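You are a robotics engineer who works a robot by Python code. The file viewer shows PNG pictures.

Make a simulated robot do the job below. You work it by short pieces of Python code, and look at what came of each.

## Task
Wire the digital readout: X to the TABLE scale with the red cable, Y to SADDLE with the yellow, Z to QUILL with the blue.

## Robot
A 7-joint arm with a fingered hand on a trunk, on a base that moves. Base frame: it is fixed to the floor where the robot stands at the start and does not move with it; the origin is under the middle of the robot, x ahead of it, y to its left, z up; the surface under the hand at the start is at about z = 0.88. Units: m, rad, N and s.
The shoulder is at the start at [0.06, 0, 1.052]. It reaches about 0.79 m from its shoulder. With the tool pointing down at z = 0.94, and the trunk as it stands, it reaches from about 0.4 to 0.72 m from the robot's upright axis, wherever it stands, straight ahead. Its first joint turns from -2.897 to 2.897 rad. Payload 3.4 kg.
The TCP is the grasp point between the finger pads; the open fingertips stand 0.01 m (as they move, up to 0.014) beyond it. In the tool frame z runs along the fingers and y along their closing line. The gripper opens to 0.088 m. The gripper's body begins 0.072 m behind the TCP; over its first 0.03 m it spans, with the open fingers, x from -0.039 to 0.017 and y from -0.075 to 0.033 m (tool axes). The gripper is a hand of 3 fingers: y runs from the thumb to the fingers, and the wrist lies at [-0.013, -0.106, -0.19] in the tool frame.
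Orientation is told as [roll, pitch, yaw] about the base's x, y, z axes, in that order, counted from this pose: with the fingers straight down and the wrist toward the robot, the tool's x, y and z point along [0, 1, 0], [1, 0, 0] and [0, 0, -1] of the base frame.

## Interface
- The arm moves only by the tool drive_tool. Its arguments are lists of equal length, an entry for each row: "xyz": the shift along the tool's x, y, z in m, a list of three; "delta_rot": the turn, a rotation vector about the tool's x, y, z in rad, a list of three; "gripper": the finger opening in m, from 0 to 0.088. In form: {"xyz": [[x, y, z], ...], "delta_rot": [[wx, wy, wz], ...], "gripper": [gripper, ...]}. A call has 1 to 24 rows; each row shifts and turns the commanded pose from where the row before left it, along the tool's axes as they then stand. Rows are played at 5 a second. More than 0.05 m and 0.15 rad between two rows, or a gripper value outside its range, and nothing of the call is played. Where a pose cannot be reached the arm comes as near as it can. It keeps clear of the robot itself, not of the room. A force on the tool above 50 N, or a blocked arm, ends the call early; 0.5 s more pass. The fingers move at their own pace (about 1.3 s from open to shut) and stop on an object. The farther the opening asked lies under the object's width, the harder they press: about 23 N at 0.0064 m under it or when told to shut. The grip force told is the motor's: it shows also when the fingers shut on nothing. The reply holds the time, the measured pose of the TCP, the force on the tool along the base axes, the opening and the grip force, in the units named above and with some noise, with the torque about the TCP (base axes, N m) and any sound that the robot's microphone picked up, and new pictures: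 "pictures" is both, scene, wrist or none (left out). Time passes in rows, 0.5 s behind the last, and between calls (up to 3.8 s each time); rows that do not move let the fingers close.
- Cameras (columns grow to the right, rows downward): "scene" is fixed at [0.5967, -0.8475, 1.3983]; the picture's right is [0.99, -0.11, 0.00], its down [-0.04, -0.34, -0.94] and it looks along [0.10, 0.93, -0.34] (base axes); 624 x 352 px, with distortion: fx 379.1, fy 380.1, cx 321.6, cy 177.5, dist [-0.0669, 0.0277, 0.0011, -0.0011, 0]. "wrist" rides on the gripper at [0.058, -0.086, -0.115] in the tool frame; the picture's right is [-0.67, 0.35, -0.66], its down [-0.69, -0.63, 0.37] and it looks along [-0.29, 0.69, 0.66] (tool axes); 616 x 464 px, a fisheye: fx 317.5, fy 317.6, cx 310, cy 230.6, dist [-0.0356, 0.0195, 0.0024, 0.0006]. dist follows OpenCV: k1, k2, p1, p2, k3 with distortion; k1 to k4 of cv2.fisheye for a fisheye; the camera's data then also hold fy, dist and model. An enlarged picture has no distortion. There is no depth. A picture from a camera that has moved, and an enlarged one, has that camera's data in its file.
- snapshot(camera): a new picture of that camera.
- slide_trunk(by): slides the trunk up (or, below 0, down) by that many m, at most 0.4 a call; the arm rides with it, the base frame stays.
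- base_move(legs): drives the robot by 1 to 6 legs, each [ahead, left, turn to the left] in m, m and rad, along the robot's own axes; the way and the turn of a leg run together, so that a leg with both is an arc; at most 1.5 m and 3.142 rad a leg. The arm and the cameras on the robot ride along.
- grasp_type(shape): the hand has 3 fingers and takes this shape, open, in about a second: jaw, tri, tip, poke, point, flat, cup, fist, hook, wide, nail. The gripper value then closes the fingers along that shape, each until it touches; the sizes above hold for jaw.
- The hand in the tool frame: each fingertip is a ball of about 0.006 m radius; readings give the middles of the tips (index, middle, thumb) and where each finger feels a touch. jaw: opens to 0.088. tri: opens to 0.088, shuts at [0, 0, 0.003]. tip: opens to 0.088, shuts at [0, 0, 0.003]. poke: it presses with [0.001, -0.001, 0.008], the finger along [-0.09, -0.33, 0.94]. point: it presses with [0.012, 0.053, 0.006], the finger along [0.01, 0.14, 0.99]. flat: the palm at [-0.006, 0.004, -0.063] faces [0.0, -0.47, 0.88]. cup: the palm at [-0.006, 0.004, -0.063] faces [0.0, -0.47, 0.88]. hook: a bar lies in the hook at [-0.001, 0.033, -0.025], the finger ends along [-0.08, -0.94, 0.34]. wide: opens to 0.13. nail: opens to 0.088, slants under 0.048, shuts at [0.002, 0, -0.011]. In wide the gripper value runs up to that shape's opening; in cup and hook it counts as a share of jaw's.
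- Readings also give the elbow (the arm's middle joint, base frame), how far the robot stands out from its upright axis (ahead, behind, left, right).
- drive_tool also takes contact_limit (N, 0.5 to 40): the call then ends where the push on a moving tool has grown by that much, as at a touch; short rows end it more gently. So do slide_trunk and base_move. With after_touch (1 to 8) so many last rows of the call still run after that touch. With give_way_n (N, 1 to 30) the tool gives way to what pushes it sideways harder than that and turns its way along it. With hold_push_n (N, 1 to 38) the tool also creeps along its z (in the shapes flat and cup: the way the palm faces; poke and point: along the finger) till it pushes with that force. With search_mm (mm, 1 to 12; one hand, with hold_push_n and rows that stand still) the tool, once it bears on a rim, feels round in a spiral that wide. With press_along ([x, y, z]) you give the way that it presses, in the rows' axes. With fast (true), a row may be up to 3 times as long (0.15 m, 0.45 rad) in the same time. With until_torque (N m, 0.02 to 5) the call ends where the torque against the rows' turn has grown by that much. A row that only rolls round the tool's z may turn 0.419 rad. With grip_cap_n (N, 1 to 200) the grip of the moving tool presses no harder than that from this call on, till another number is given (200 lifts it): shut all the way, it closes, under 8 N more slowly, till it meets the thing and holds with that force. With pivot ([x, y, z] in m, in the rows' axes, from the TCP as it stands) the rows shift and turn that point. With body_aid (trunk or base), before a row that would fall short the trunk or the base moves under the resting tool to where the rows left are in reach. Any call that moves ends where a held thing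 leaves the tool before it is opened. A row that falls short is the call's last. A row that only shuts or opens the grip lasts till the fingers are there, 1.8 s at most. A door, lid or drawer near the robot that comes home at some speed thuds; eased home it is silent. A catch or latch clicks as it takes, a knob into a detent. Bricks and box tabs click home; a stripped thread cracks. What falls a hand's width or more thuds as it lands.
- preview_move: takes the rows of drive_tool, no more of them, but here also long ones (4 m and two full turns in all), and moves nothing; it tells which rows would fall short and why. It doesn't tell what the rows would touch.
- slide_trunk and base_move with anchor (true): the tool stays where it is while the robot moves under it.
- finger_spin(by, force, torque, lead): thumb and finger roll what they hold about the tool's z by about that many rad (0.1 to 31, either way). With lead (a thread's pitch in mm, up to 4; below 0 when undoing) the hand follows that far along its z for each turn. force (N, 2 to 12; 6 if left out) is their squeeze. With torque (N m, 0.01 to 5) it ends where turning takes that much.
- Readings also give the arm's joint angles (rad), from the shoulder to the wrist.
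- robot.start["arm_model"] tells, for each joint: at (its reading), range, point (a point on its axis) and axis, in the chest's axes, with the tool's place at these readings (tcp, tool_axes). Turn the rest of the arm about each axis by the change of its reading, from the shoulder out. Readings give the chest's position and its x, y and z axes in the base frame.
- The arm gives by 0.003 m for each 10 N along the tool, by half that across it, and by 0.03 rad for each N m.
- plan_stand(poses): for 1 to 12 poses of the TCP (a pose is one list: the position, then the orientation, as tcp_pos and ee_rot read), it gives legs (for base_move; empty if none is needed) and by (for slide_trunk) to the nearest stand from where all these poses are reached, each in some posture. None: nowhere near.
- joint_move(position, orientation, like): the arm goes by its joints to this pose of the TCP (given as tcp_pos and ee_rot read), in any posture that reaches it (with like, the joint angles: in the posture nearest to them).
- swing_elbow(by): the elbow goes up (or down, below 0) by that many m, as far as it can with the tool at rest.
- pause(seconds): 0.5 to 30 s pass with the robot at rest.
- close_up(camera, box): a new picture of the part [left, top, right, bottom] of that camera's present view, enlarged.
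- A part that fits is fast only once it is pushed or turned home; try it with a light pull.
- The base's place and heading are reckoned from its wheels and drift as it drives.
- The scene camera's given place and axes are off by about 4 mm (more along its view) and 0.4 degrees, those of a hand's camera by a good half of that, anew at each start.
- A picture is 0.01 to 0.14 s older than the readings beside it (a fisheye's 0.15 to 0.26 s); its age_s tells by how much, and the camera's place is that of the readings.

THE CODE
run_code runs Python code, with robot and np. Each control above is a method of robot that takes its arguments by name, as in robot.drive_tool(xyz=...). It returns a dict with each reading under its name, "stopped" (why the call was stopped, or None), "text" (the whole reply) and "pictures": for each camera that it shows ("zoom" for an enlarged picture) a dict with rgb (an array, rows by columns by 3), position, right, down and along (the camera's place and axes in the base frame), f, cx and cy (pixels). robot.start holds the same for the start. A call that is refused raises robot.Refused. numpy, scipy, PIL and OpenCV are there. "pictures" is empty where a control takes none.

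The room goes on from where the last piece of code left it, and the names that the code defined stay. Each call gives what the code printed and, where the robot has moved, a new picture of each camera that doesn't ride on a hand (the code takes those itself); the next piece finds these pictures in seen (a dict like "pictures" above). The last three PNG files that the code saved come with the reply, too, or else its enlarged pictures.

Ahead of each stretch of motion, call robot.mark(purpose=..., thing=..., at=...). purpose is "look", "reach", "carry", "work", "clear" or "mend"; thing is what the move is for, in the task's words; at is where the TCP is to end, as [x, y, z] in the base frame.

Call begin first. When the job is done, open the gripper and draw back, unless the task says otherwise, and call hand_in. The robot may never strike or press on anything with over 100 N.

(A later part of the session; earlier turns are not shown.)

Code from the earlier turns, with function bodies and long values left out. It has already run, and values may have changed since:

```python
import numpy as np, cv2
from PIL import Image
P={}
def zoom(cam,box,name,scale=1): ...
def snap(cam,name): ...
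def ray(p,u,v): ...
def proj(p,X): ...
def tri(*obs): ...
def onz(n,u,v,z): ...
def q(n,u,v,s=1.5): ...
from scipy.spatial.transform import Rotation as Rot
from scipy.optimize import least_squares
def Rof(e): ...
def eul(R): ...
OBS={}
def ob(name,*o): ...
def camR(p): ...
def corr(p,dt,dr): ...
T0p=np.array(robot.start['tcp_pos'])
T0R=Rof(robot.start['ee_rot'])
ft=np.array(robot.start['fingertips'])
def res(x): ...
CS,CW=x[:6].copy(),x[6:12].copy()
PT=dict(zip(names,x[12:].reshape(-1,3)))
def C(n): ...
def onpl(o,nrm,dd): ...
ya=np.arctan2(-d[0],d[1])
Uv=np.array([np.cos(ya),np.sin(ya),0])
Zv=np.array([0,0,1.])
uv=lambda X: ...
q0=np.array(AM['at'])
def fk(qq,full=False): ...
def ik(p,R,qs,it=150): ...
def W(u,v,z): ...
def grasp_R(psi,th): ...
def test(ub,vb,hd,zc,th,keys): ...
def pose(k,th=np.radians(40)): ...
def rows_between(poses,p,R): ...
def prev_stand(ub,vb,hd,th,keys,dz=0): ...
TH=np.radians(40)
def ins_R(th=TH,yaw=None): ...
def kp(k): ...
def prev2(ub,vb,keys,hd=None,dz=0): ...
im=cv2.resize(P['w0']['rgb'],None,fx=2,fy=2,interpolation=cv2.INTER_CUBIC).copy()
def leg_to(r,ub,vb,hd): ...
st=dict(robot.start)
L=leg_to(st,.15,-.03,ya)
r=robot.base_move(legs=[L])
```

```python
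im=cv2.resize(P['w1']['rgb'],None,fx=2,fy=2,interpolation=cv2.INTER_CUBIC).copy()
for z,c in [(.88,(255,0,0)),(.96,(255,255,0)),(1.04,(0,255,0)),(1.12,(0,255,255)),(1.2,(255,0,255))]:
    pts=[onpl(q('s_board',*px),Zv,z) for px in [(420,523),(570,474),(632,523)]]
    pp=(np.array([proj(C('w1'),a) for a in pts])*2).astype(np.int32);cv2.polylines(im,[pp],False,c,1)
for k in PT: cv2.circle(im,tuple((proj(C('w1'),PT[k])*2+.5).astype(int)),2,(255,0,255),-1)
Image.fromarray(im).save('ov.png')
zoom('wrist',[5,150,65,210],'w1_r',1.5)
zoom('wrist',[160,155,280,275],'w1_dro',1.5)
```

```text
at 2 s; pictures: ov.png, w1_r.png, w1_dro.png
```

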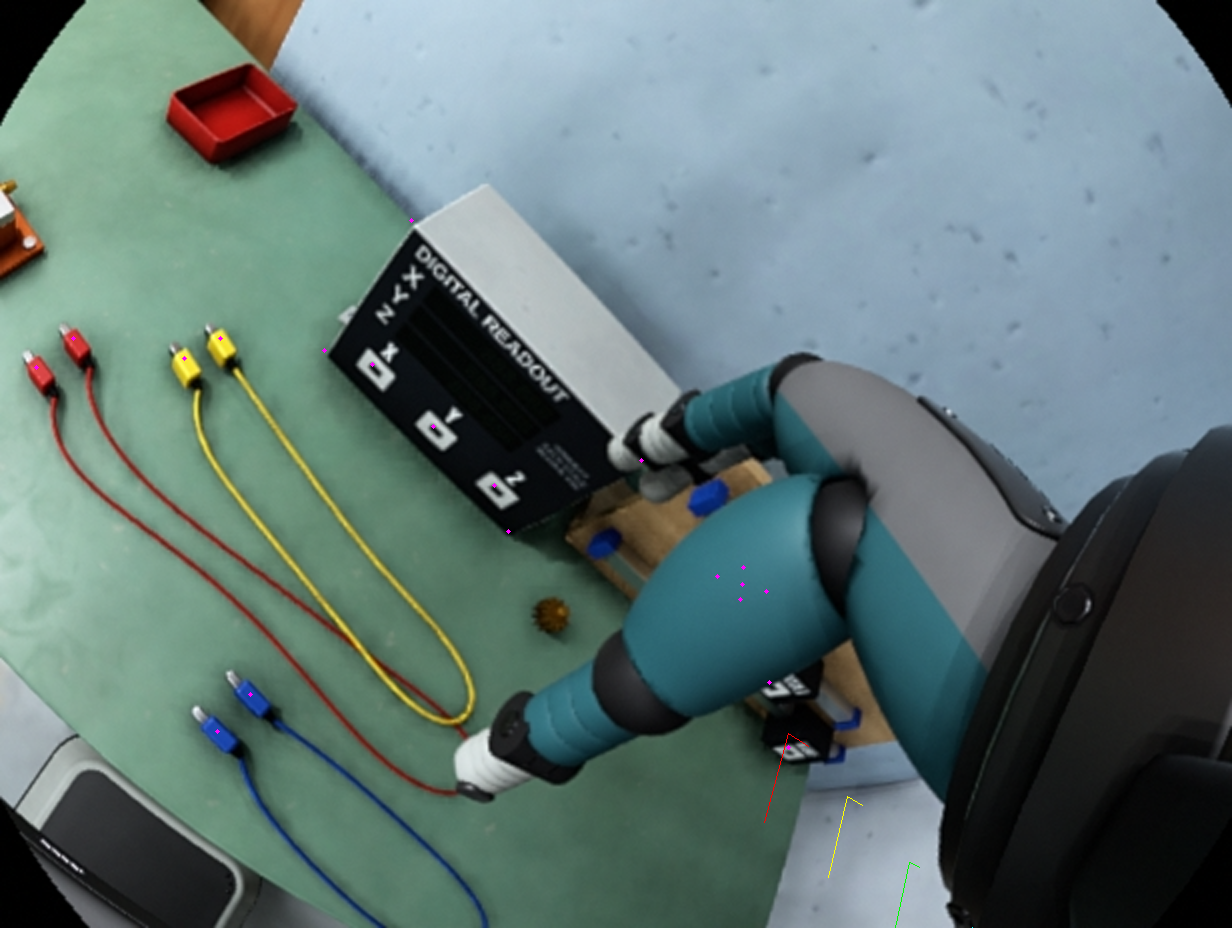

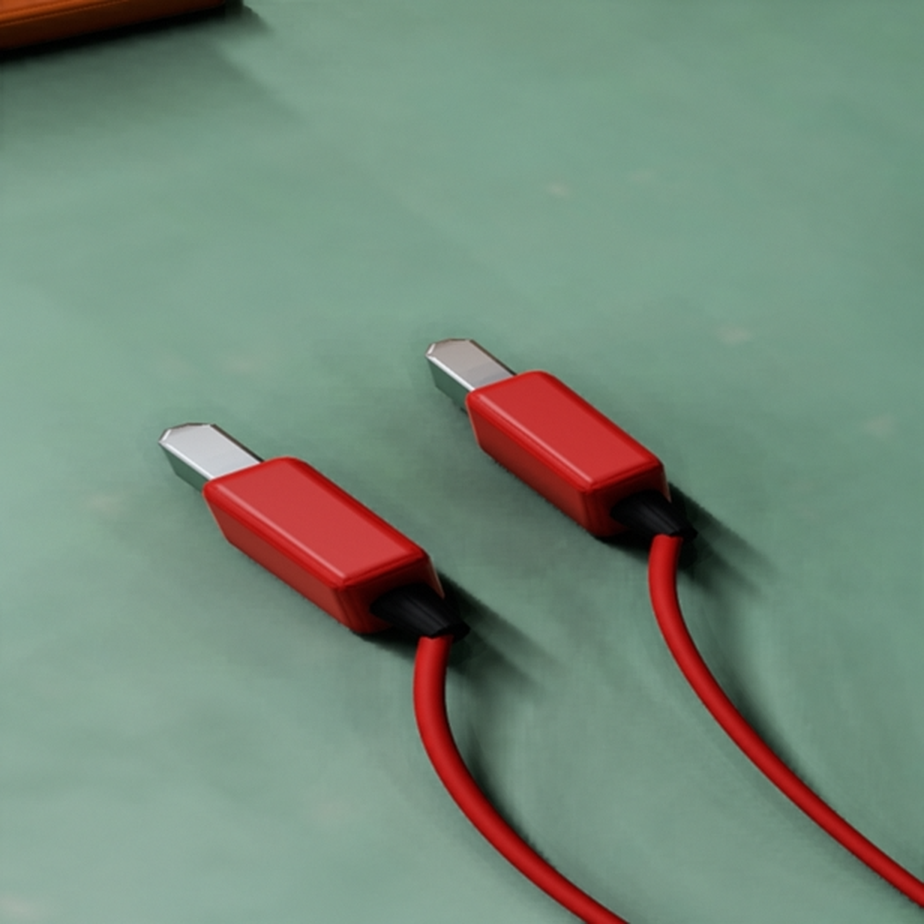

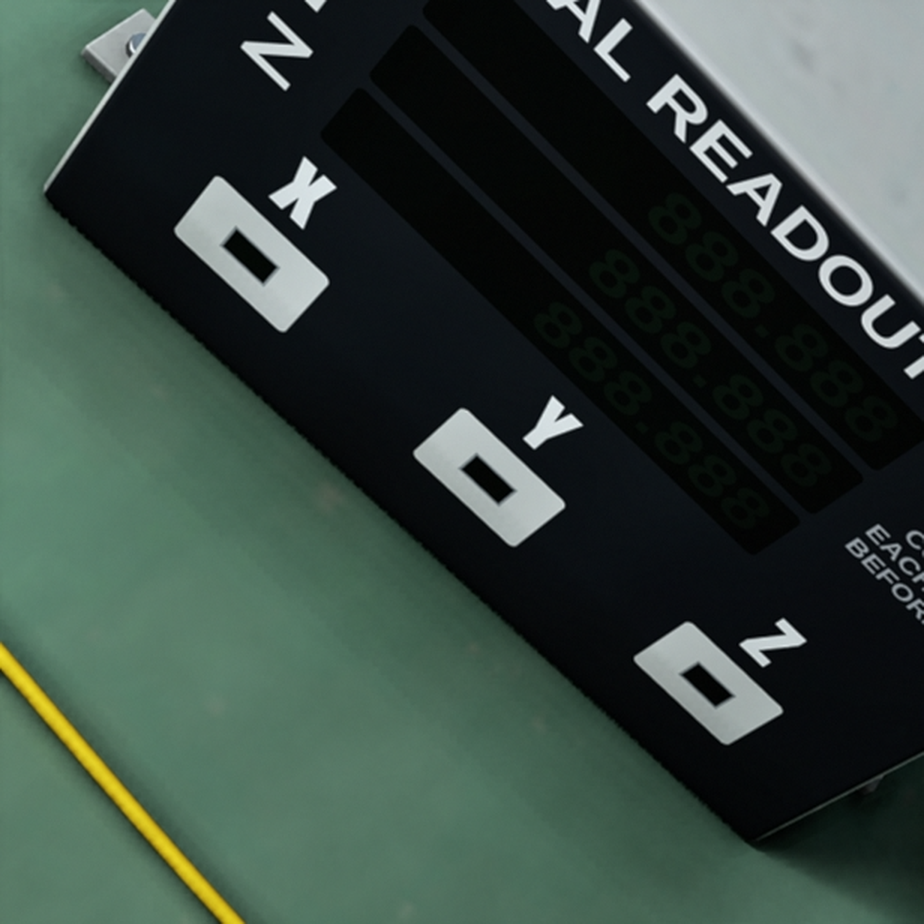

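```python
from scipy.interpolate import PchipInterpolator
from scipy.spatial.transform import RotationSpline
LAST=r;GR=0.088
def cur(): return np.array(LAST['tcp_pos'],float),Rof(LAST['ee_rot'])
def path(wps,step=.04,rstep=.13,ease=True,start=None):
    """wps: (p,R,grip); a flowing path through them"""
    p0,Rr=cur() if start is None else start
    ps=np.array([p0]+[w_[0] for w_ in wps]);Rs=Rot.from_matrix([Rr]+[w_[1] for w_ in wps]);gs=[GR]+[w_[2] for w_ in wps]
    seg=np.maximum(np.maximum(np.linalg.norm(np.diff(ps,axis=0),axis=1)/step,(Rs[:-1].inv()*Rs[1:]).magnitude()/rstep),.3)
    t=np.r_[0,np.cumsum(seg)];fp=PchipInterpolator(t,ps)
    rv=(Rs[0].inv()*Rs).as_rotvec();fr=PchipInterpolator(t,rv)
    tt=np.linspace(0,t[-1],400);pp=fp(tt);RR=Rs[0]*Rot.from_rotvec(fr(tt))
    c=np.r_[0,np.cumsum(np.maximum(np.linalg.norm(np.diff(pp,axis=0),axis=1)/step,(RR[:-1].inv()*RR[1:]).magnitude()/rstep)+1e-9)]
    n=max(1,int(np.ceil(c[-1]+(1.6 if ease and c[-1]>1.5 else 0))));wt=np.ones(n)
    if ease and n>=5: wt[0]=wt[-1]=.4;wt[1]=wt[-2]=.8
    elif ease and n>=3: wt[0]=wt[-1]=.6
    ts=np.interp(np.cumsum(wt)/wt.sum()*c[-1],c,tt)
    poses=[(fp(a),(Rs[0]*Rot.from_rotvec(fr(a))).as_matrix()) for a in ts]
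    xyz,dr=rows_between(poses,p0,Rr)
    return dict(xyz=xyz,delta_rot=dr,gripper=[float(np.interp(a,t,gs)) for a in ts])
def short(r):
    print('t',r['time'],'stopped',r['stopped'],'| tcp',r['tcp_pos'],'uv',uv(np.array(r['tcp_pos'])),'rot',r['ee_rot'],'| F(uvz)',uv(np.array(r['contact_force'])).round(1),'M',r['moment'],'| w',r['gripper_width'],'gf',r['grasp_force'])
    for l in r['text'].split('\n'):
        if not l.startswith(('time','tcp_pos','ee_rot','contact_force','moment','gripper_width','grasp_force','shape','robot x','stands','chest','trunk','elbow')): print('  ',l)
def drive(rows,**k):
    global LAST,GR
    r=robot.drive_tool(**rows,**k);LAST=r;GR=rows['gripper'][-1];short(r);return r
def pv(rows): print(len(rows['xyz']),'rows:',robot.preview_move(**rows)['text'].split('\n')[0])
def mark(pu,th,at): robot.mark(purpose=pu,thing=th,at=[float(a) for a in at])
for nm,cs in [('r2',[(469,393),(542,371),(663,463),(587,490)]),('r1',[(206,484),(292,457),(428,555),(341,586)])]:
    tp=np.array([onpl(q('w1_r',*a),Zv,.8995) for a in cs]);d=tp[0]+tp[1]-tp[2]-tp[3];print(nm,tp.mean(0).round(4),np.degrees(np.arctan2(d[1],d[0])))
    if nm=='r2': c2=tp.mean(0);psi=np.arctan2(d[1],d[0])
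Rg=grasp_R(psi,TH);pd=np.array([np.cos(psi),np.sin(psi),0])
hov=np.r_[c2[:2],.94]-.012*pd
rows=path([(hov,Rg,.026)]);pv(rows)
```

```text
r2 [0.5165 0.4895 0.8995] 103.7454457855137
r1 [0.4776 0.4793 0.8995] 104.10227663671591
14 rows: every row is in reach
at 2 s; pictures: scene
```

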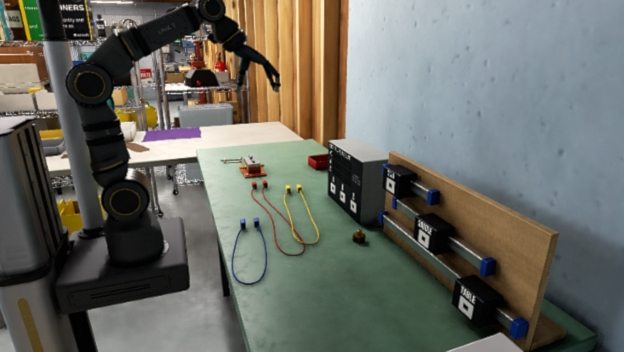

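```python
mark('reach','red cable plug',np.r_[c2[:2],.8955])
r=drive(rows)
RD={}
def wsnap(name):
    p=snap('wrist',name);RD[name]=dict(LAST);Image.fromarray(cv2.resize(p['rgb'],None,fx=1.5,fy=1.5,interpolation=cv2.INTER_CUBIC)).save(name+'.png');return p
def wzoom(base,X,half,name,scale=1.5):
    u,v=proj(C(base),X);b=[max(0,u-half),max(0,v-half),min(616,u+half),min(464,v+half)]
    return zoom('wrist',b,name,scale)
def szoom(X,half,name,scale=1.5):
    u,v=proj(C('s0'),X);b=[max(0,u-half*1.7),max(0,v-half),min(624,u+half*1.7),min(352,v+half)]
    return zoom('scene',b,name,scale)
wsnap('w2');wzoom('w2',c2-[0.01,0,0],75,'w2_r');szoom(c2+[0,0,.03],22,'s2_r')
```

```text
t 5.1 stopped None | tcp [0.5168, 0.4771, 0.9404] uv [0.6249 0.3228 0.9404] rot [0.698, -0.003, 0.239] | F(uvz) [-0.1 -0.4  0.2] M [0.0, -0.03, 0.02] | w 0.0216 gf 0.1
   fingertips: [[0.0055, 0.0167, 0.0038], [-0.0093, 0.0183, 0.0037], [0.0007, -0.0171, 0.0016]]
   joint angles: [-0.599, 0.421, 0.042, 1.948, -0.171, -0.141, 1.079]
   joints allow a turn about the tool's z of: [2.618, -3.316]
at 5 s; pictures: scene, w2.png, w2_r.png, s2_r.png
```

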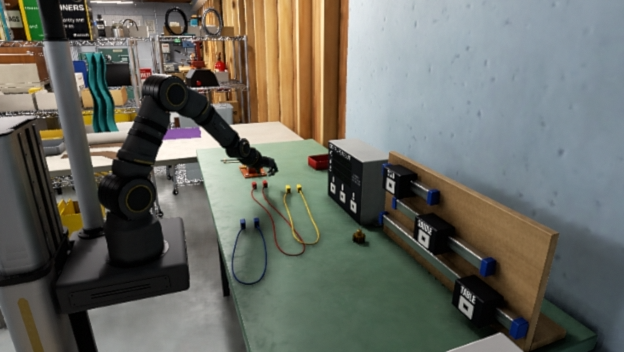

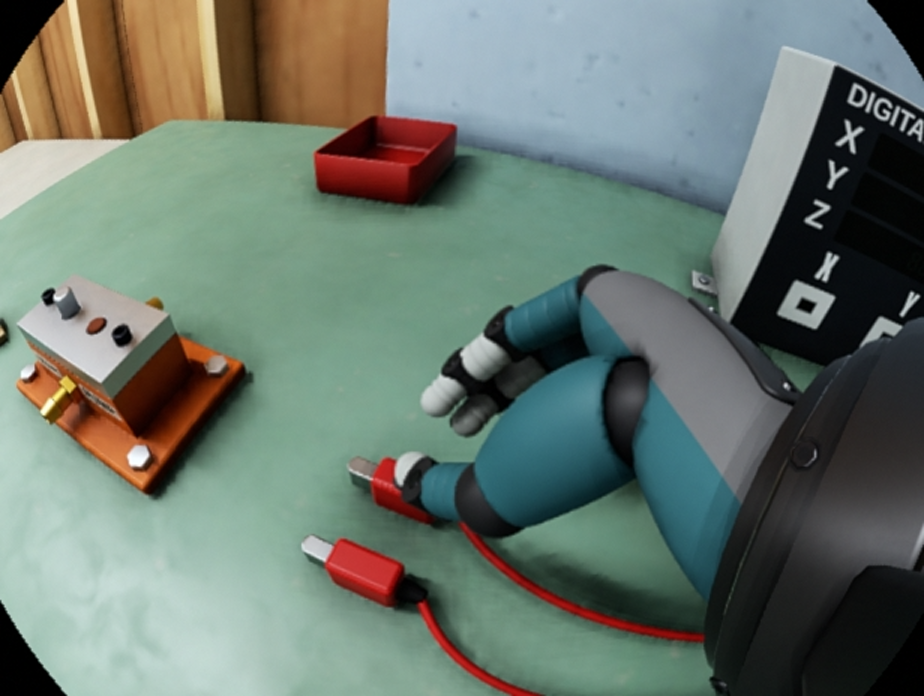

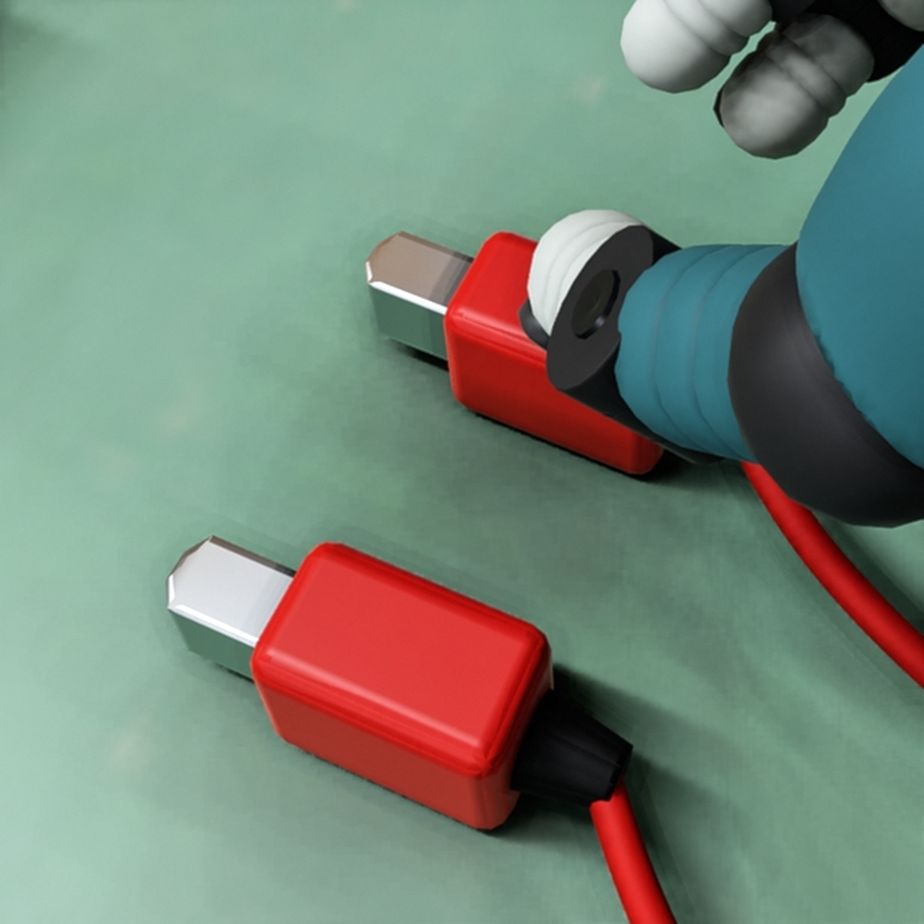

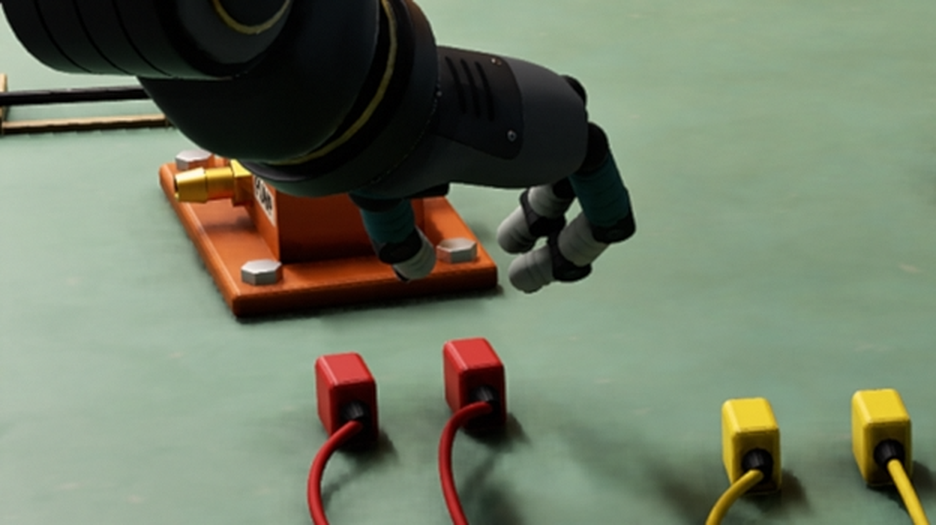

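```python
from scipy import ndimage as ndi
from scipy.spatial import ConvexHull
def projn(p,X):
    X=np.atleast_2d(X)-p['position'];c=X@camR(p)
    assert 'dist' not in p
    return np.c_[p['cx']+p['f']*c[:,0]/c[:,2],p['cy']+p['f']*c[:,1]/c[:,2]]
_i=np.arange(160)+.5;_ph=np.arccos(1-2*_i/160);_th=np.pi*(1+5**.5)*_i
SPH=np.c_[np.cos(_th)*np.sin(_ph),np.sin(_th)*np.sin(_ph),np.cos(_ph)]
SPH=np.r_[SPH,np.eye(3),-np.eye(3)]
SG=np.array([[a,b,c] for a in(-1,1) for b in(-1,1) for c in(-1,1)])
def rbox(dim,r): return ((SG*(np.array(dim)/2-r))[:,None,:]+r*SPH[None]).reshape(-1,3)
def hull_d(pp,pts):
    h=ConvexHull(pp);return (pts@h.equations[:,:2].T+h.equations[:,2]).max(1)
def score(rgb,col):
    a=rgb.astype(float)+4;R_,G_,B_=a[...,0],a[...,1],a[...,2]
    if col=='r': return (R_-G_)/(R_+G_)-.2
    if col=='y': return (np.minimum(R_,G_*1.1)-B_)/(R_+B_)-.25
    if col=='b': return (B_-G_)/(B_+G_)-.14
def contour(n,col,seed,open_=0,green=True):
    rgb=P[n]['rgb'];sc=ndi.gaussian_filter(score(rgb,col),.8);m=(sc>0)&(rgb.max(2)>22)
    m=ndi.binary_fill_holes(m)
    lab,_=ndi.label(ndi.binary_opening(m,iterations=open_) if open_ else m);l=lab[int(seed[1]),int(seed[0])];assert l>0
    mm=(lab==l)
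    if open_: mm=ndi.binary_dilation(mm,iterations=2)&m
    big=cv2.resize(ndi.gaussian_filter(mm.astype(float),.8),None,fx=4,fy=4,interpolation=cv2.INTER_CUBIC)>.5
    c=max(cv2.findContours(big.astype(np.uint8),cv2.RETR_EXTERNAL,cv2.CHAIN_APPROX_NONE)[0],key=len)[:,0,:].astype(float)
    c=(c+.5)/4-.5;t=np.roll(c,-8,0)-np.roll(c,8,0);nn=np.c_[-t[:,1],t[:,0]];nn/=np.linalg.norm(nn,axis=1)[:,None]+1e-9
    if ((c-c.mean(0))*nn).sum()<0: nn=-nn
    c=c+nn*.125;o=np.clip((c+4*nn).round().astype(int),0,[rgb.shape[1]-1,rgb.shape[0]-1]);oc=rgb[o[:,1],o[:,0]].astype(int)
    k=(oc[:,1]>oc[:,0]+3)&(oc[:,1]>oc[:,2]) if green else np.ones(len(c),bool)
    return c[k][::max(1,k.sum()//120)]
def flatR(psi): return np.array([[np.cos(psi),np.sin(psi),0],[0,0,1.],[np.sin(psi),-np.cos(psi),0]]).T  # columns: along, wide, thin
def sv(u,v): return ((u+.5)/1.5-.5,(v+.5)/1.5-.5)
CT={('w2_r','r1'):contour('w2_r','r',sv(400,660)),('w2_r','r2'):contour('w2_r','r',sv(500,360)),
    ('w1_r','r1'):contour('w1_r','r',sv(320,520)),('w1_r','r2'):contour('w1_r','r',sv(560,430)),
    ('s2_r','r1'):contour('s2_r','r',sv(340,375),5),('s2_r','r2'):contour('s2_r','r',sv(470,360),5),
    ('w_plugs','r1'):contour('w_plugs','r',sv(180,500)),('w_plugs','r2'):contour('w_plugs','r',sv(297,450))}
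print({k:len(v) for k,v in CT.items()})
wzoom('w2',PT['X'],45,'w2_X');wzoom('w2',cur()[0],50,'w2_f')
```

```text
{('w2_r', 'r1'): 128, ('w2_r', 'r2'): 132, ('w1_r', 'r1'): 132, ('w1_r', 'r2'): 133, ('s2_r', 'r1'): 138, ('s2_r', 'r2'): 122, ('w_plugs', 'r1'): 132, ('w_plugs', 'r2'): 144}
at 5 s; pictures: w2_X.png, w2_f.png
```

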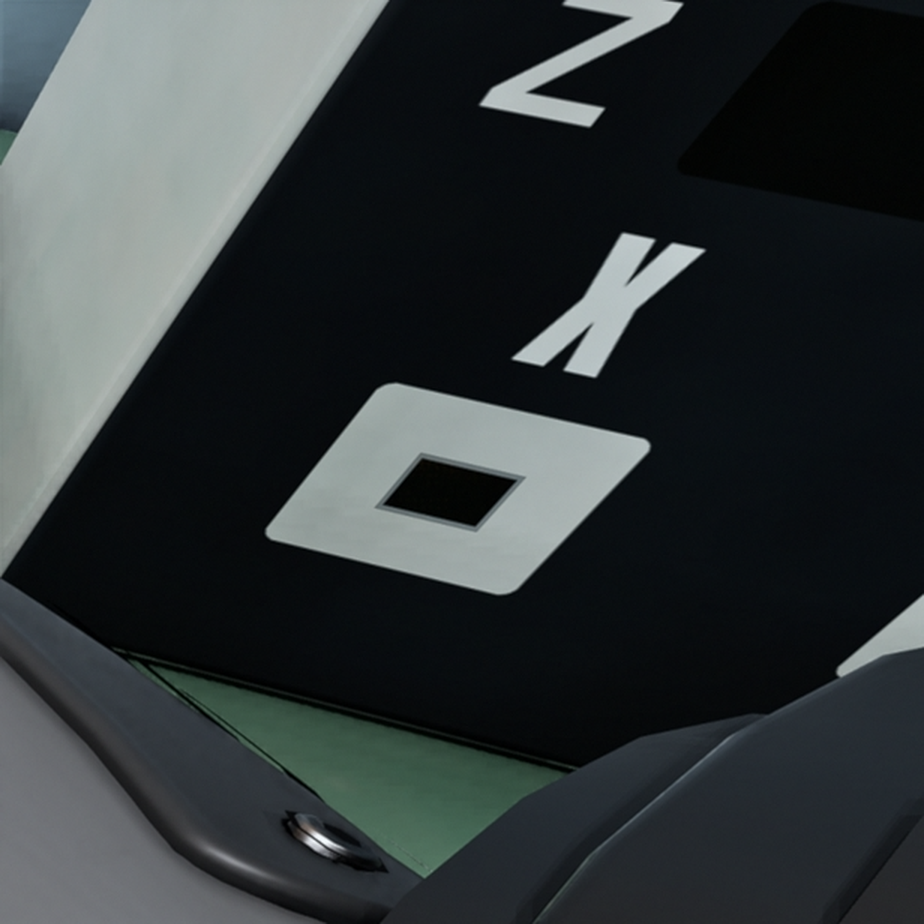

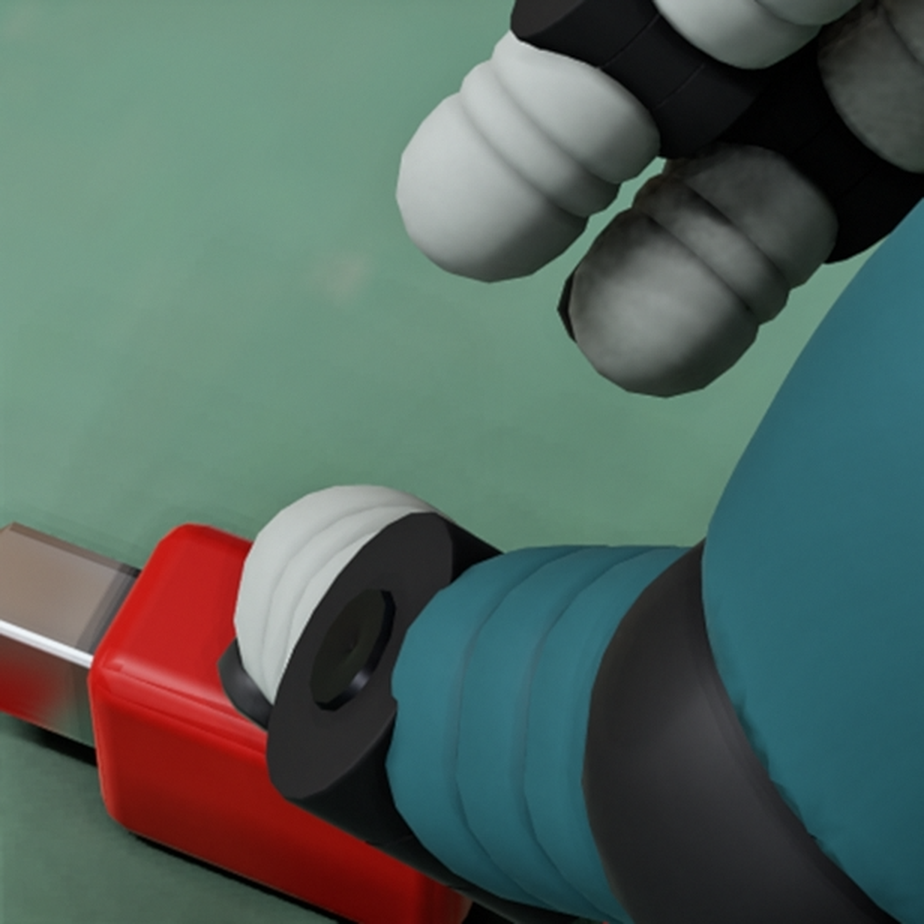

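```python
RD['w0']=robot.start
for n in ['w0','w2']:
    p_,R_=np.array(RD[n]['tcp_pos']),Rof(RD[n]['ee_rot']);print(n,(R_.T@(P[n]['position']-p_)).round(4),(R_.T@camR(P[n])).T.round(4).tolist())
p_,R_=np.array([0.5238,0.1699,1.2779]),Rof([-0.001,-0.001,0.263]);print((R_.T@(P['w1']['position']-p_)).round(4),(R_.T@camR(P['w1'])).T.round(4).tolist())
r_=robot.snapshot(camera='wrist');print(r_.keys(),r_['pictures']['wrist']['position'],P['w2']['position'])
```

```text
w0 [ 0.0569 -0.0862 -0.1155] [[-0.67, 0.3491, -0.6553], [-0.6854, -0.6298, 0.3654], [-0.2852, 0.694, 0.6612]]
w2 [ 0.0576 -0.0854 -0.1144] [[-0.671, 0.3465, -0.6555], [-0.6839, -0.6307, 0.3666], [-0.2863, 0.6943, 0.6603]]
[ 0.057  -0.0882 -0.1147] [[-0.6696, 0.3482, -0.656], [-0.6857, -0.6294, 0.3659], [-0.2855, 0.6946, 0.6602]]
dict_keys(['stopped', 'text', 'taken', 'pictures']) [0.4404 0.4283 1.0648] [0.4404 0.4283 1.0648]
at 5 s; pictures: none, as the robot has not moved
```

```python
Mc=np.array([[-0.6702,0.3479,-0.6556],[-0.6850,-0.6300,0.3660],[-0.2857,0.6943,0.6606]]).T
U_,_,V_=np.linalg.svd(Mc);Mc=U_@V_;camt=np.array([.0577,-.086,-.115])
def tcp_from(p):
    U_,_,V_=np.linalg.svd(camR(p));R=U_@V_@Mc.T;return np.array(p['position'])-R@camt,R
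def ft_obs(n,tip,u,v): 
    p,R=tcp_from(P[n]);return p+R@np.array(tip),q(n,u,v)
FT=[ft_obs('w_fing',ft[1],445,605)+(14,),ft_obs('w_fing',ft[0],285,415)+(20,),ft_obs('w_thumb',ft[2],320,490)+(50,)]
f2=RD['w2']['fingertips']
FT+=[ft_obs('w2_f',f2[0],492,187)+(5,),ft_obs('w2_f',f2[1],664,303)+(5,),ft_obs('w2_f',f2[2],345,600)+(25,)]
p0_,R0_=tcp_from(P['w0']);p2_,R2_=tcp_from(P['w2'])
SF=[(0,p0_+R0_@ft[2],q('s_hand2',80,413),5),(0,p0_+R0_@ft[1],q('s_hand2',643,423),5),(1,p2_+R2_@f2[0],q('s2_r',517,234),4),(1,p2_+R2_@f2[1],q('s2_r',529,272),3)]
ob('X',q('w1_dro',250,257),q('w2_X',451,491));ob('Y',q('w1_dro',489,480));ob('Z',q('w1_dro',707,685));ob('dBL',q('w1_dro',46,193));ob('dBR',q('w1_dro',754,842))
for k in ['r1','r2']: OBS.pop(k,None)
names=list(OBS)
def stand_of(n): return 0 if n[0]=='s' or n.startswith(('w0','w_')) else 1
def standT(o): return Rot.from_euler('z',o[2]).as_matrix(),np.array([o[0],o[1],0])
def app(p,R,t):
    o=dict(p);o['position']=R@p['position']+t
    for k in ['right','down','along']: o[k]=R@p[k]
    return o
def cams(x):
    o={}
    for n in set([a[0] for a in CT]+[a[0] for k in OBS for a in OBS[k]]+['s_hand2','s2_r']):
        c=corr(P[n],*np.split(x[:6] if n[0]=='s' else x[6:12],2))
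        if stand_of(n): c=app(c,*standT(x[12:15]))
        if n.startswith('w2'): c=corr(c,x[26:29],x[29:32])
        o[n]=c
    return o
def res(x,show=False):
    Cc=cams(x);pts=x[32:].reshape(-1,3);r=[];dim=x[15:18];rr=x[18];zt_=x[19]
    for nm,X in zip(names,pts):
        for n,u,v in OBS[nm]: r+=list((proj(Cc[n],X)-[u,v])/(2.0 if nm[0] in 'rybd' else 1.0))
    n1=len(r)
    for X,(n,u,v),sg in FT: r+=list((proj(corr(P[n],*np.split(x[6:12],2)),X)-[u,v])/sg*1.5)
    for sd,X,(n,u,v),sg in SF:
        if sd: R,t=standT(x[12:15]);X=R@X+t
        r+=list((proj(Cc[n],X)-[u,v])/sg*1.5)
    n2=len(r);B=rbox(dim,rr)
    for (n,k),c in CT.items():
        o=x[20:23] if k=='r1' else x[23:26];d=hull_d(projn(Cc[n],B@flatR(o[2]).T+[o[0],o[1],zt_+dim[1]/2]),c)
        if show: print(n,k,np.percentile(d,[10,50,90]).round(2))
        r+=list(np.sign(d)*np.sqrt(np.log1p((d/1.2)**2))*.4)
    r+=list(x[:6]/[.004,.004,.006,.007,.007,.007])+list(x[6:12]/[.003,.003,.004,.005,.005,.005])+list(x[12:15]/[.005,.005,.01])+list(x[26:32]/[.0005,.0005,.0005,.001,.001,.001])
    pz=dict(zip(names,pts))
    r+=[(pz['X'][2]-pz['Z'][2])/.0003,(pz['dTL'][2]-pz['dTR'][2])/.0005,(pz['y2'][2]-zt_-dim[1])/.001,(pz['b2'][2]-zt_-dim[1])/.001,(pz['dBL'][2]-zt_)/.001,(pz['dBR'][2]-zt_)/.001]
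    r+=list((pz['dTL']-pz['dBL'])[:2]/.0007)+list((pz['dTR']-pz['dBR'])[:2]/.0007)
    if show: print('pts rms',np.std(r[:n1]),'tips',np.round(r[n1:n2],1))
    return np.array(r)
x0=np.r_[CS,CW,0,0,0,.028,.02,.014,.002,.88,.4776,.4793,1.81,.5165,.4895,1.81,np.zeros(6),np.concatenate([PT[n] for n in names])]
so=least_squares(res,x0,x_scale=.001,max_nfev=40);x=so.x;res(x,True)
print(so.cost,'CS',x[:6].round(4),'CW',x[6:12].round(4),'stand',x[12:15].round(4),'dim',x[15:19].round(4),'zt',x[19].round(4),'r1',x[20:23].round(4),'r2',x[23:26].round(4),x[26:32].round(4))
pz=dict(zip(names,x[32:].reshape(-1,3)));print({k:v.round(4).tolist() for k,v in pz.items()})
```

```text
w2_r r1 [-0.31  0.05  0.44]
w2_r r2 [-20.27  -0.07   0.36]
w1_r r1 [-0.36 -0.08  0.29]
w1_r r2 [-0.5  -0.05  0.23]
s2_r r1 [-0.48  0.05  7.01]
s2_r r2 [-0.6  -0.1   2.69]
w_plugs r1 [-0.18  0.23  0.63]
w_plugs r2 [-0.29  0.1   0.54]
pts rms 0.4244020436967489 tips [ 1.1 -0.1  0.8  1.1  1.  -0.3 -0.5 -2.8 -0.4  1.2 -0.7  3.3 -0.8 -0.2
 -0.1  0.6 -0.4  0.3  0.3  0.9]
56.92448372719411 CS [-0.0093  0.0016 -0.001   0.0027 -0.0033 -0.0079] CW [ 0.0019 -0.0042  0.0004 -0.0015  0.003  -0.0025] stand [0.0021 0.0019 0.0063] dim [0.0278 0.0222 0.0148 0.0029] zt 0.8796 r1 [0.477  0.4853 1.8202] r2 [0.516  0.4957 1.8171] [ 0.0001  0.0006  0.0003 -0.0007 -0.0002  0.0007]
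{'X': [0.7524, 0.3485, 0.9243], 'Y': [0.774, 0.271, 0.9233], 'Z': [0.7943, 0.1937, 0.9242], 'dTL': [0.7423, 0.3954, 1.078], 'dTR': [0.8094, 0.1468, 1.078], 'dBL': [0.7422, 0.3957, 0.8801], 'dBR': [0.8096, 0.1467, 0.8802], 'y1': [0.6015, 0.4345, 0.9016], 'y2': [0.6407, 0.4388, 0.9017], 'b1': [0.4633, 0.1693, 0.902], 'b2': [0.5028, 0.1751, 0.9016], 'Q': [0.8473, -0.0007, 1.0646], 'Qf0': [0.8424, 0.0166, 1.0797], 'Qf1': [0.8523, -0.0177, 1.0795], 'Qf2': [0.8522, -0.0181, 1.0494], 'Qf3': [0.8425, 0.0164, 1.0494]}
at 5 s; pictures: none, as the robot has not moved
```

```python
CS,CW=x[:6].copy(),x[6:12].copy();ST=x[12:15].copy();DIM=np.array([.0278,.0222,.0148]);RR_=.0029;ZT=.8796
PT.update(pz);PT['r1']=np.r_[x[20:22],ZT+.0222];PT['r2']=np.r_[x[23:25],ZT+.0222]
def w2o(X): R,t=standT(ST);return R.T@(np.array(X)-t)
def o2w(X): R,t=standT(ST);return R@np.array(X)+t
BODY=rbox(DIM,RR_)
def fit_flat(n,col,seed,x0,open_=0,zfree=False):
    c=contour(n,col,sv(*seed),open_);cam=C(n)
    def f(o): return np.r_[hull_d(projn(cam,BODY@flatR(o[2]).T+[o[0],o[1],o[3]]),c),(o[3]-ZT-DIM[1]/2)/(1e-3 if zfree else 1e-6)]
    o=least_squares(f,np.r_[x0,ZT+DIM[1]/2],x_scale=[.001,.001,.02,.001],loss='soft_l1').x
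    so=least_squares(f,o,x_scale=[.001,.001,.02,.001],loss='cauchy');print(n,so.x.round(4),'deg',np.degrees(so.x[2]).round(1),np.percentile(so.fun,[10,50,90]).round(2));return so.x
o=fit_flat('w2_r','r',(500,360),[.516,.49,1.81]);print(w2o(PT['r2']),x[25]-ST[2])
def here():
    p=robot.snapshot(camera='wrist')['pictures']['wrist'];return tcp_from(p)
def cur(): return here()
print(here()[0],eul(here()[1]))
def grasp_pose(o):
    pd=np.array([np.cos(o[2]),np.sin(o[2]),0]);return np.r_[o[:2],ZT+.0168]-.0015*pd,grasp_R(o[2],TH)
gp,gR=grasp_pose(o);print(gp)
rows=path([(gp+[0,0,.02],gR,.026),(gp,gR,.026)],step=.015);print(np.round(rows['xyz'],4))
mark('reach','red cable plug',gp)
r=drive(rows)
wsnap('w3');print(tcp_from(P['w3'])[0]-gp,eul(tcp_from(P['w3'])[1])-eul(gR));wzoom('w3',gp,70,'w3_r');szoom(gp,18,'s3_r')
```

```text
w2_r [0.5175 0.491  1.8084 0.8907] deg 103.6 [-19.58  -0.06   0.47]
[0.51702609 0.49049705 0.9018    ] 1.8107533226006147
[0.51729299 0.47753707 0.93984613] [ 0.69846661 -0.00255489  0.23752694]
[0.51783847 0.48958657 0.8964    ]
[[-0.0001  0.001   0.0054]
 [-0.0015  0.0017  0.0108]
 [-0.0067  0.0007  0.0118]
 [-0.0071 -0.      0.0085]
 [-0.0035 -0.      0.0042]]
t 6.7 stopped None | tcp [0.5196, 0.4909, 0.8962] uv [0.6313 0.3353 0.8962] rot [0.698, -0.001, 0.238] | F(uvz) [ 0.   0.1 -0.3] M [0.0, -0.04, -0.01] | w 0.0259 gf 0.0
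   fingertips: [[0.0048, 0.0192, 0.0025], [-0.0088, 0.0182, 0.0031], [0.0003, -0.0201, 0.0024]]
   joint angles: [-0.667, 0.565, -0.016, 1.897, -0.113, -0.236, 1.049]
   joints allow a turn about the tool's z of: [2.269, -2.967]
[0.00120357 0.00065797 0.00090062] [-0.00084562 -0.00243366 -0.00065338]
at 7 s; pictures: scene, w3.png, w3_r.png, s3_r.png
```

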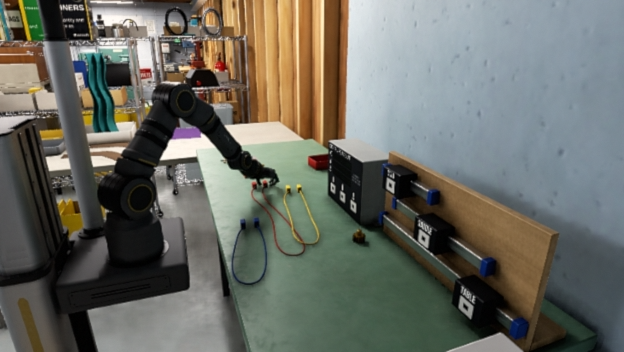

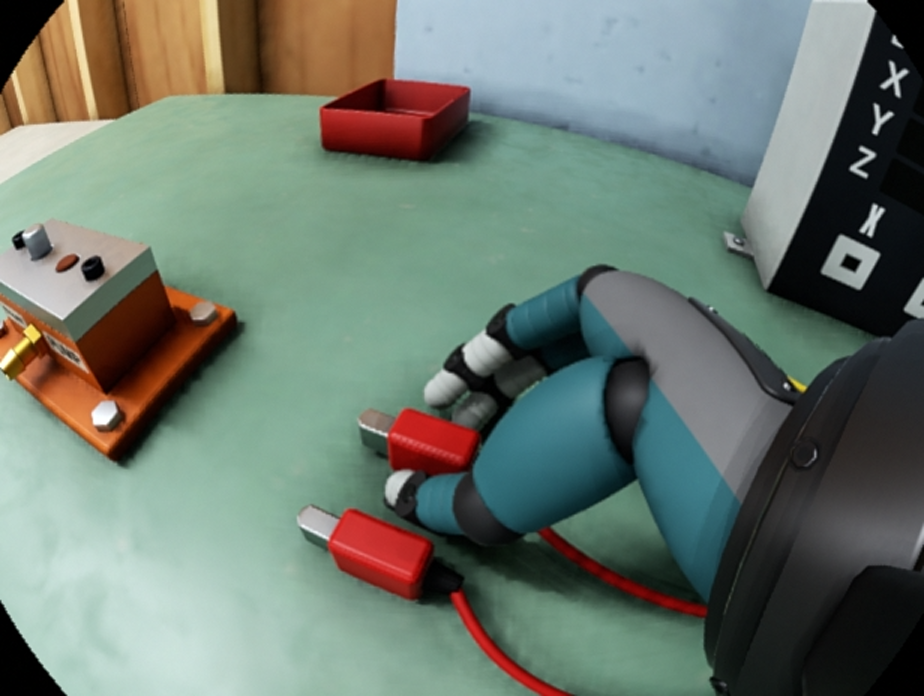

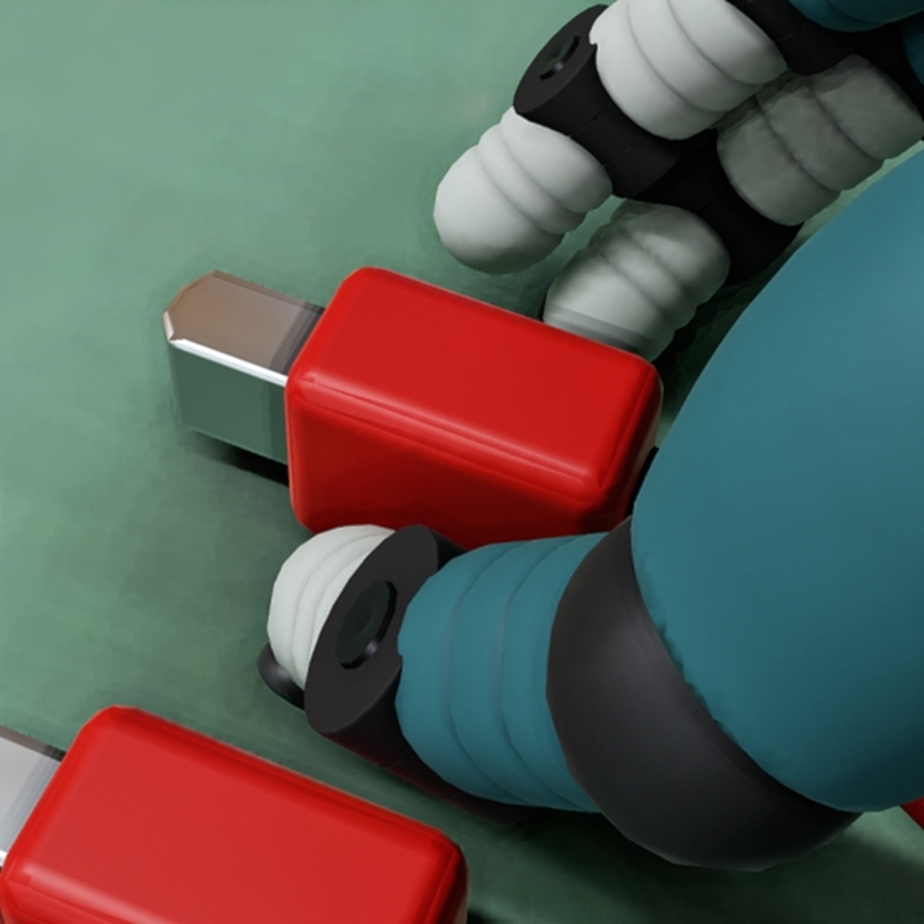

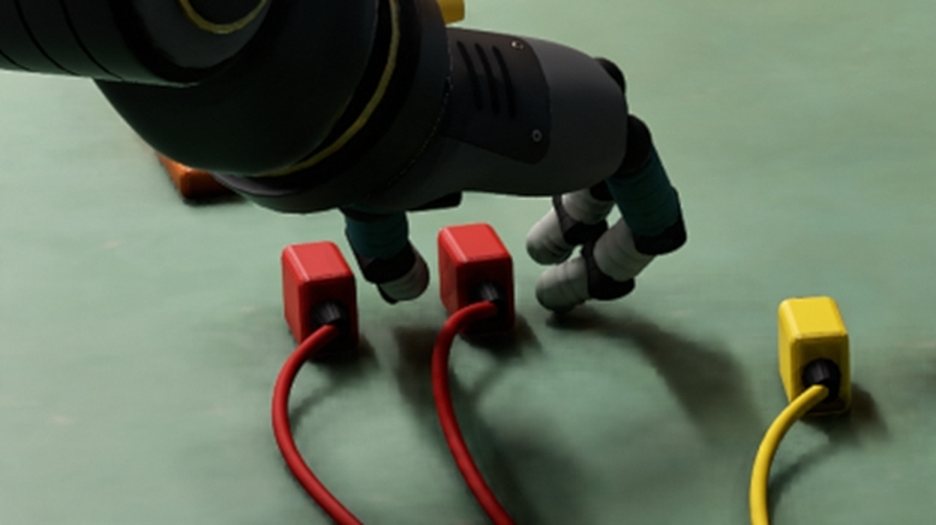

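```python
def still(g,n=1): return dict(xyz=[[0,0,0]]*n,delta_rot=[[0,0,0]]*n,gripper=[g]*n)
r=drive(still(.006))
wsnap('w4');wzoom('w4',gp,70,'w4_r');szoom(gp,18,'s4_r')
```

```text
t 9.0 stopped None | tcp [0.5202, 0.4896, 0.8953] uv [0.6315 0.3339 0.8953] rot [0.698, -0.001, 0.238] | F(uvz) [-0.3  0.1  0.1] M [0.01, -0.02, 0.03] | w 0.011 gf 17.0
   mean force: [0.19, 0.11, 0.05]
   fingertips: [[0.005, 0.0108, 0.0032], [-0.0092, 0.0099, 0.0031], [0.0001, -0.0119, 0.0018]]
   touch: [[0.0039, 0.007, 0.0022], [-0.0082, 0.0072, 0.0025], [0.0005, -0.0082, 0.0017]]
   joint angles: [-0.665, 0.562, -0.016, 1.899, -0.115, -0.234, 1.049]
   joints allow a turn about the tool's z of: [2.269, -2.967]
at 9 s; pictures: scene, w4.png, w4_r.png, s4_r.png
```

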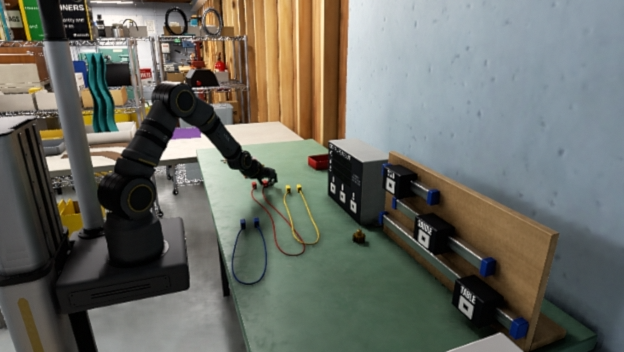

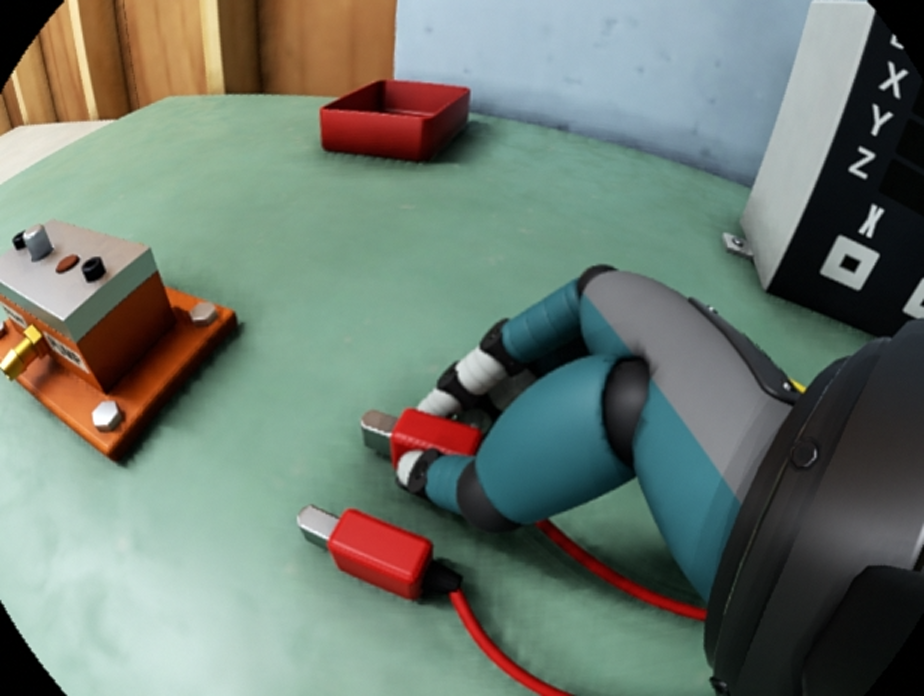

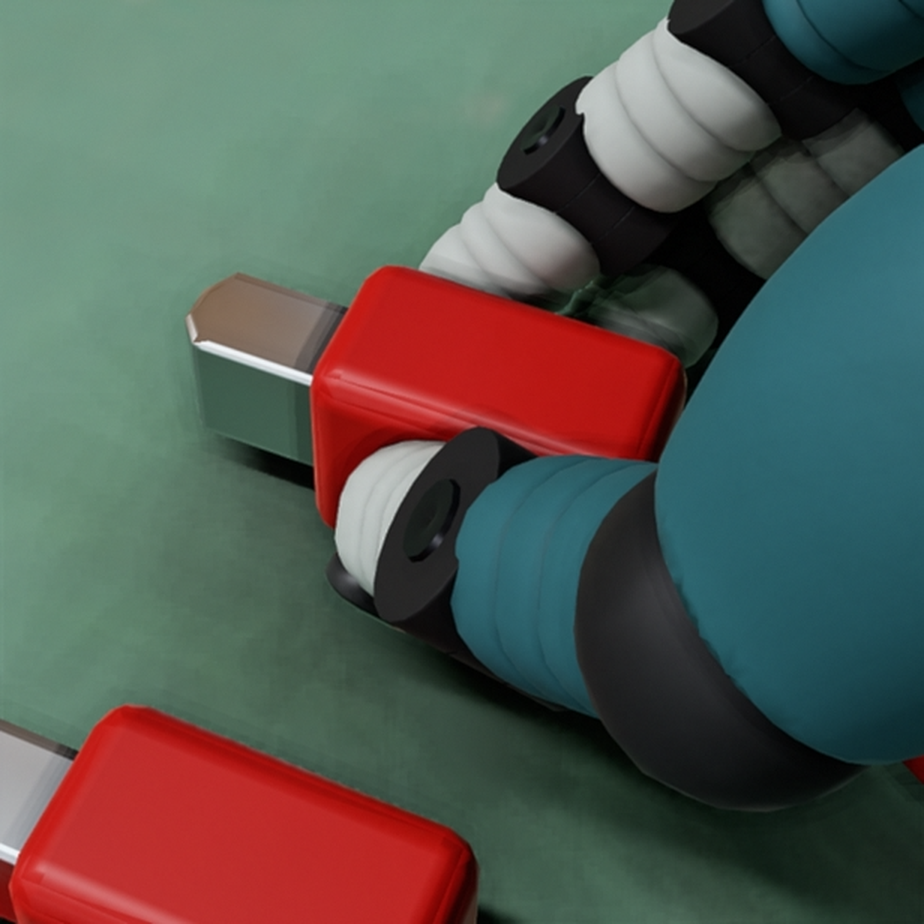

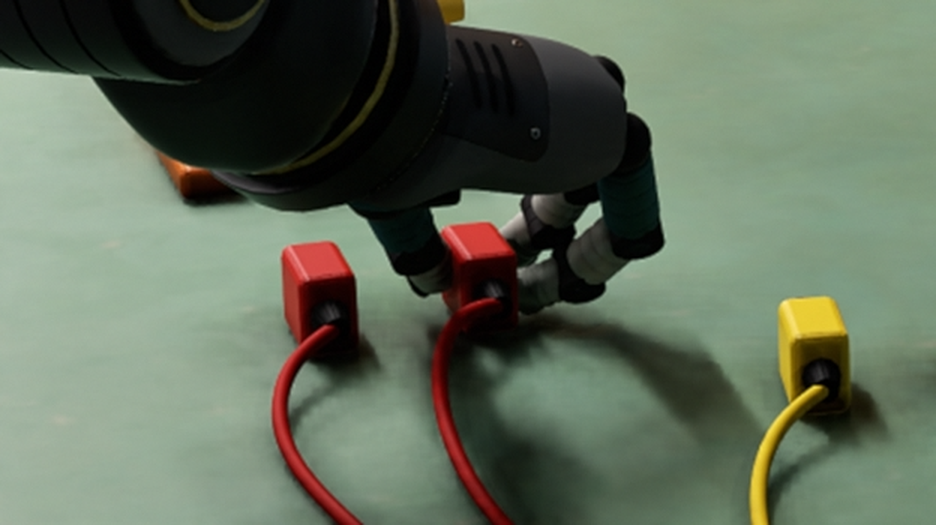

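```python
o3=fit_flat('w3_r','r',(480,380),[.5175,.491,1.81],zfree=True)
o4=fit_flat('w4_r','r',(500,350),o3[:3],zfree=True)
Rp=flatR(o3[2]);cp=np.r_[o3[:2],o3[3]]
for nm,px in [('near root',(288,381)),('near cham',(172,342)),('far root',(323,309)),('far cham',(217,270)),('tip near',(164,317)),('tip far',(184,290))]:
    print(nm,[(Rp.T@(onpl(q('w3_r',*px),Zv,cp[2]+h)-cp)*1000).round(1) for h in (.005,.006,.0065)])
for nm,px in [('bot root',(288,463)),('bot cham',(186,428))]:
    print(nm,(Rp.T@(onpl(q('w3_r',*px),Rp[:,2],cp@Rp[:,2]-.004)-cp)*1000).round(1))
p4,R4=tcp_from(P['w4']);Hp=R4.T@(np.r_[o4[:2],o4[3]]-p4);HR=R4.T@flatR(o4[2]);print(Hp.round(4),HR.round(3))
```

```text
w3_r [0.5177 0.4904 1.8215 0.8931] deg 104.4 [-0.93  0.01  0.67]
w4_r [0.5194 0.4891 1.8525 0.8928] deg 106.1 [-14.99  -0.09   0.72]
near root [array([14.7,  5. , -3. ]), array([14.3,  6. , -3.7]), array([14.1,  6.5, -4. ])]
near cham [array([24.9,  5. , -3.2]), array([24.5,  6. , -3.8]), array([24.3,  6.5, -4.1])]
far root [array([15.2,  5. ,  4.5]), array([14.8,  6. ,  3.8]), array([14.7,  6.5,  3.5])]
far cham [array([25.1,  5. ,  4.7]), array([24.7,  6. ,  4.1]), array([24.4,  6.5,  3.7])]
tip near [array([26.7,  5. , -1.3]), array([26.3,  6. , -1.9]), array([26.1,  6.5, -2.2])]
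tip far [array([26.6,  5. ,  1.8]), array([26.1,  6. ,  1.2]), array([25.9,  6.5,  0.8])]
bot root [14.6 -5.4 -4. ]
bot cham [24.1 -5.7 -4. ]
[-0.0028 -0.0007  0.0028] [[ 0.766  0.642  0.031]
 [-0.043  0.003  0.999]
 [ 0.642 -0.767  0.03 ]]
at 9 s; pictures: none, as the robot has not moved
```

```python
YA=np.radians(15.15);TIP=.0263
def sockR(yaw):  # plug frame in the socket: along, wide, thin (thin = down)
    return np.array([[np.cos(yaw),np.sin(yaw),0],[np.sin(yaw),-np.cos(yaw),0],[0,0,-1.]]).T
def tool_for(S,yaw,gap,Hp,HR):
    Rs=sockR(yaw);R=Rs@HR.T;return np.array(S)-Rs[:,0]*(TIP+gap)-R@Hp,R
def slerp(Ra,Rb,t): return Ra@Rot.from_rotvec(Rot.from_matrix(Ra.T@Rb).as_rotvec()*t).as_matrix()
SX=w2o(PT['X']);yaw=YA-ST[2]
pp,pR=tool_for(SX,yaw,.015,Hp,HR);print(uv(pp),np.linalg.det(pR),(pR.T@ins_R()).round(2))
p_,R_=cur()
wps=[(p_+W(.002,-.008,.04),slerp(R_,pR,.03),.006),(W(.675,.215,.99),slerp(R_,pR,.5),.006),(pp+W(-.022,.008,.022),slerp(R_,pR,.95),.006),(pp,pR,.006)]
rows=path(wps,step=.03);pv(rows)
```

```text
[0.7752 0.1263 0.9236] 0.9999999999999993 [[ 1.    0.03 -0.01]
 [-0.03  1.   -0.03]
 [ 0.01  0.03  1.  ]]
19 rows: every row is in reach
at 9 s; pictures: scene
```

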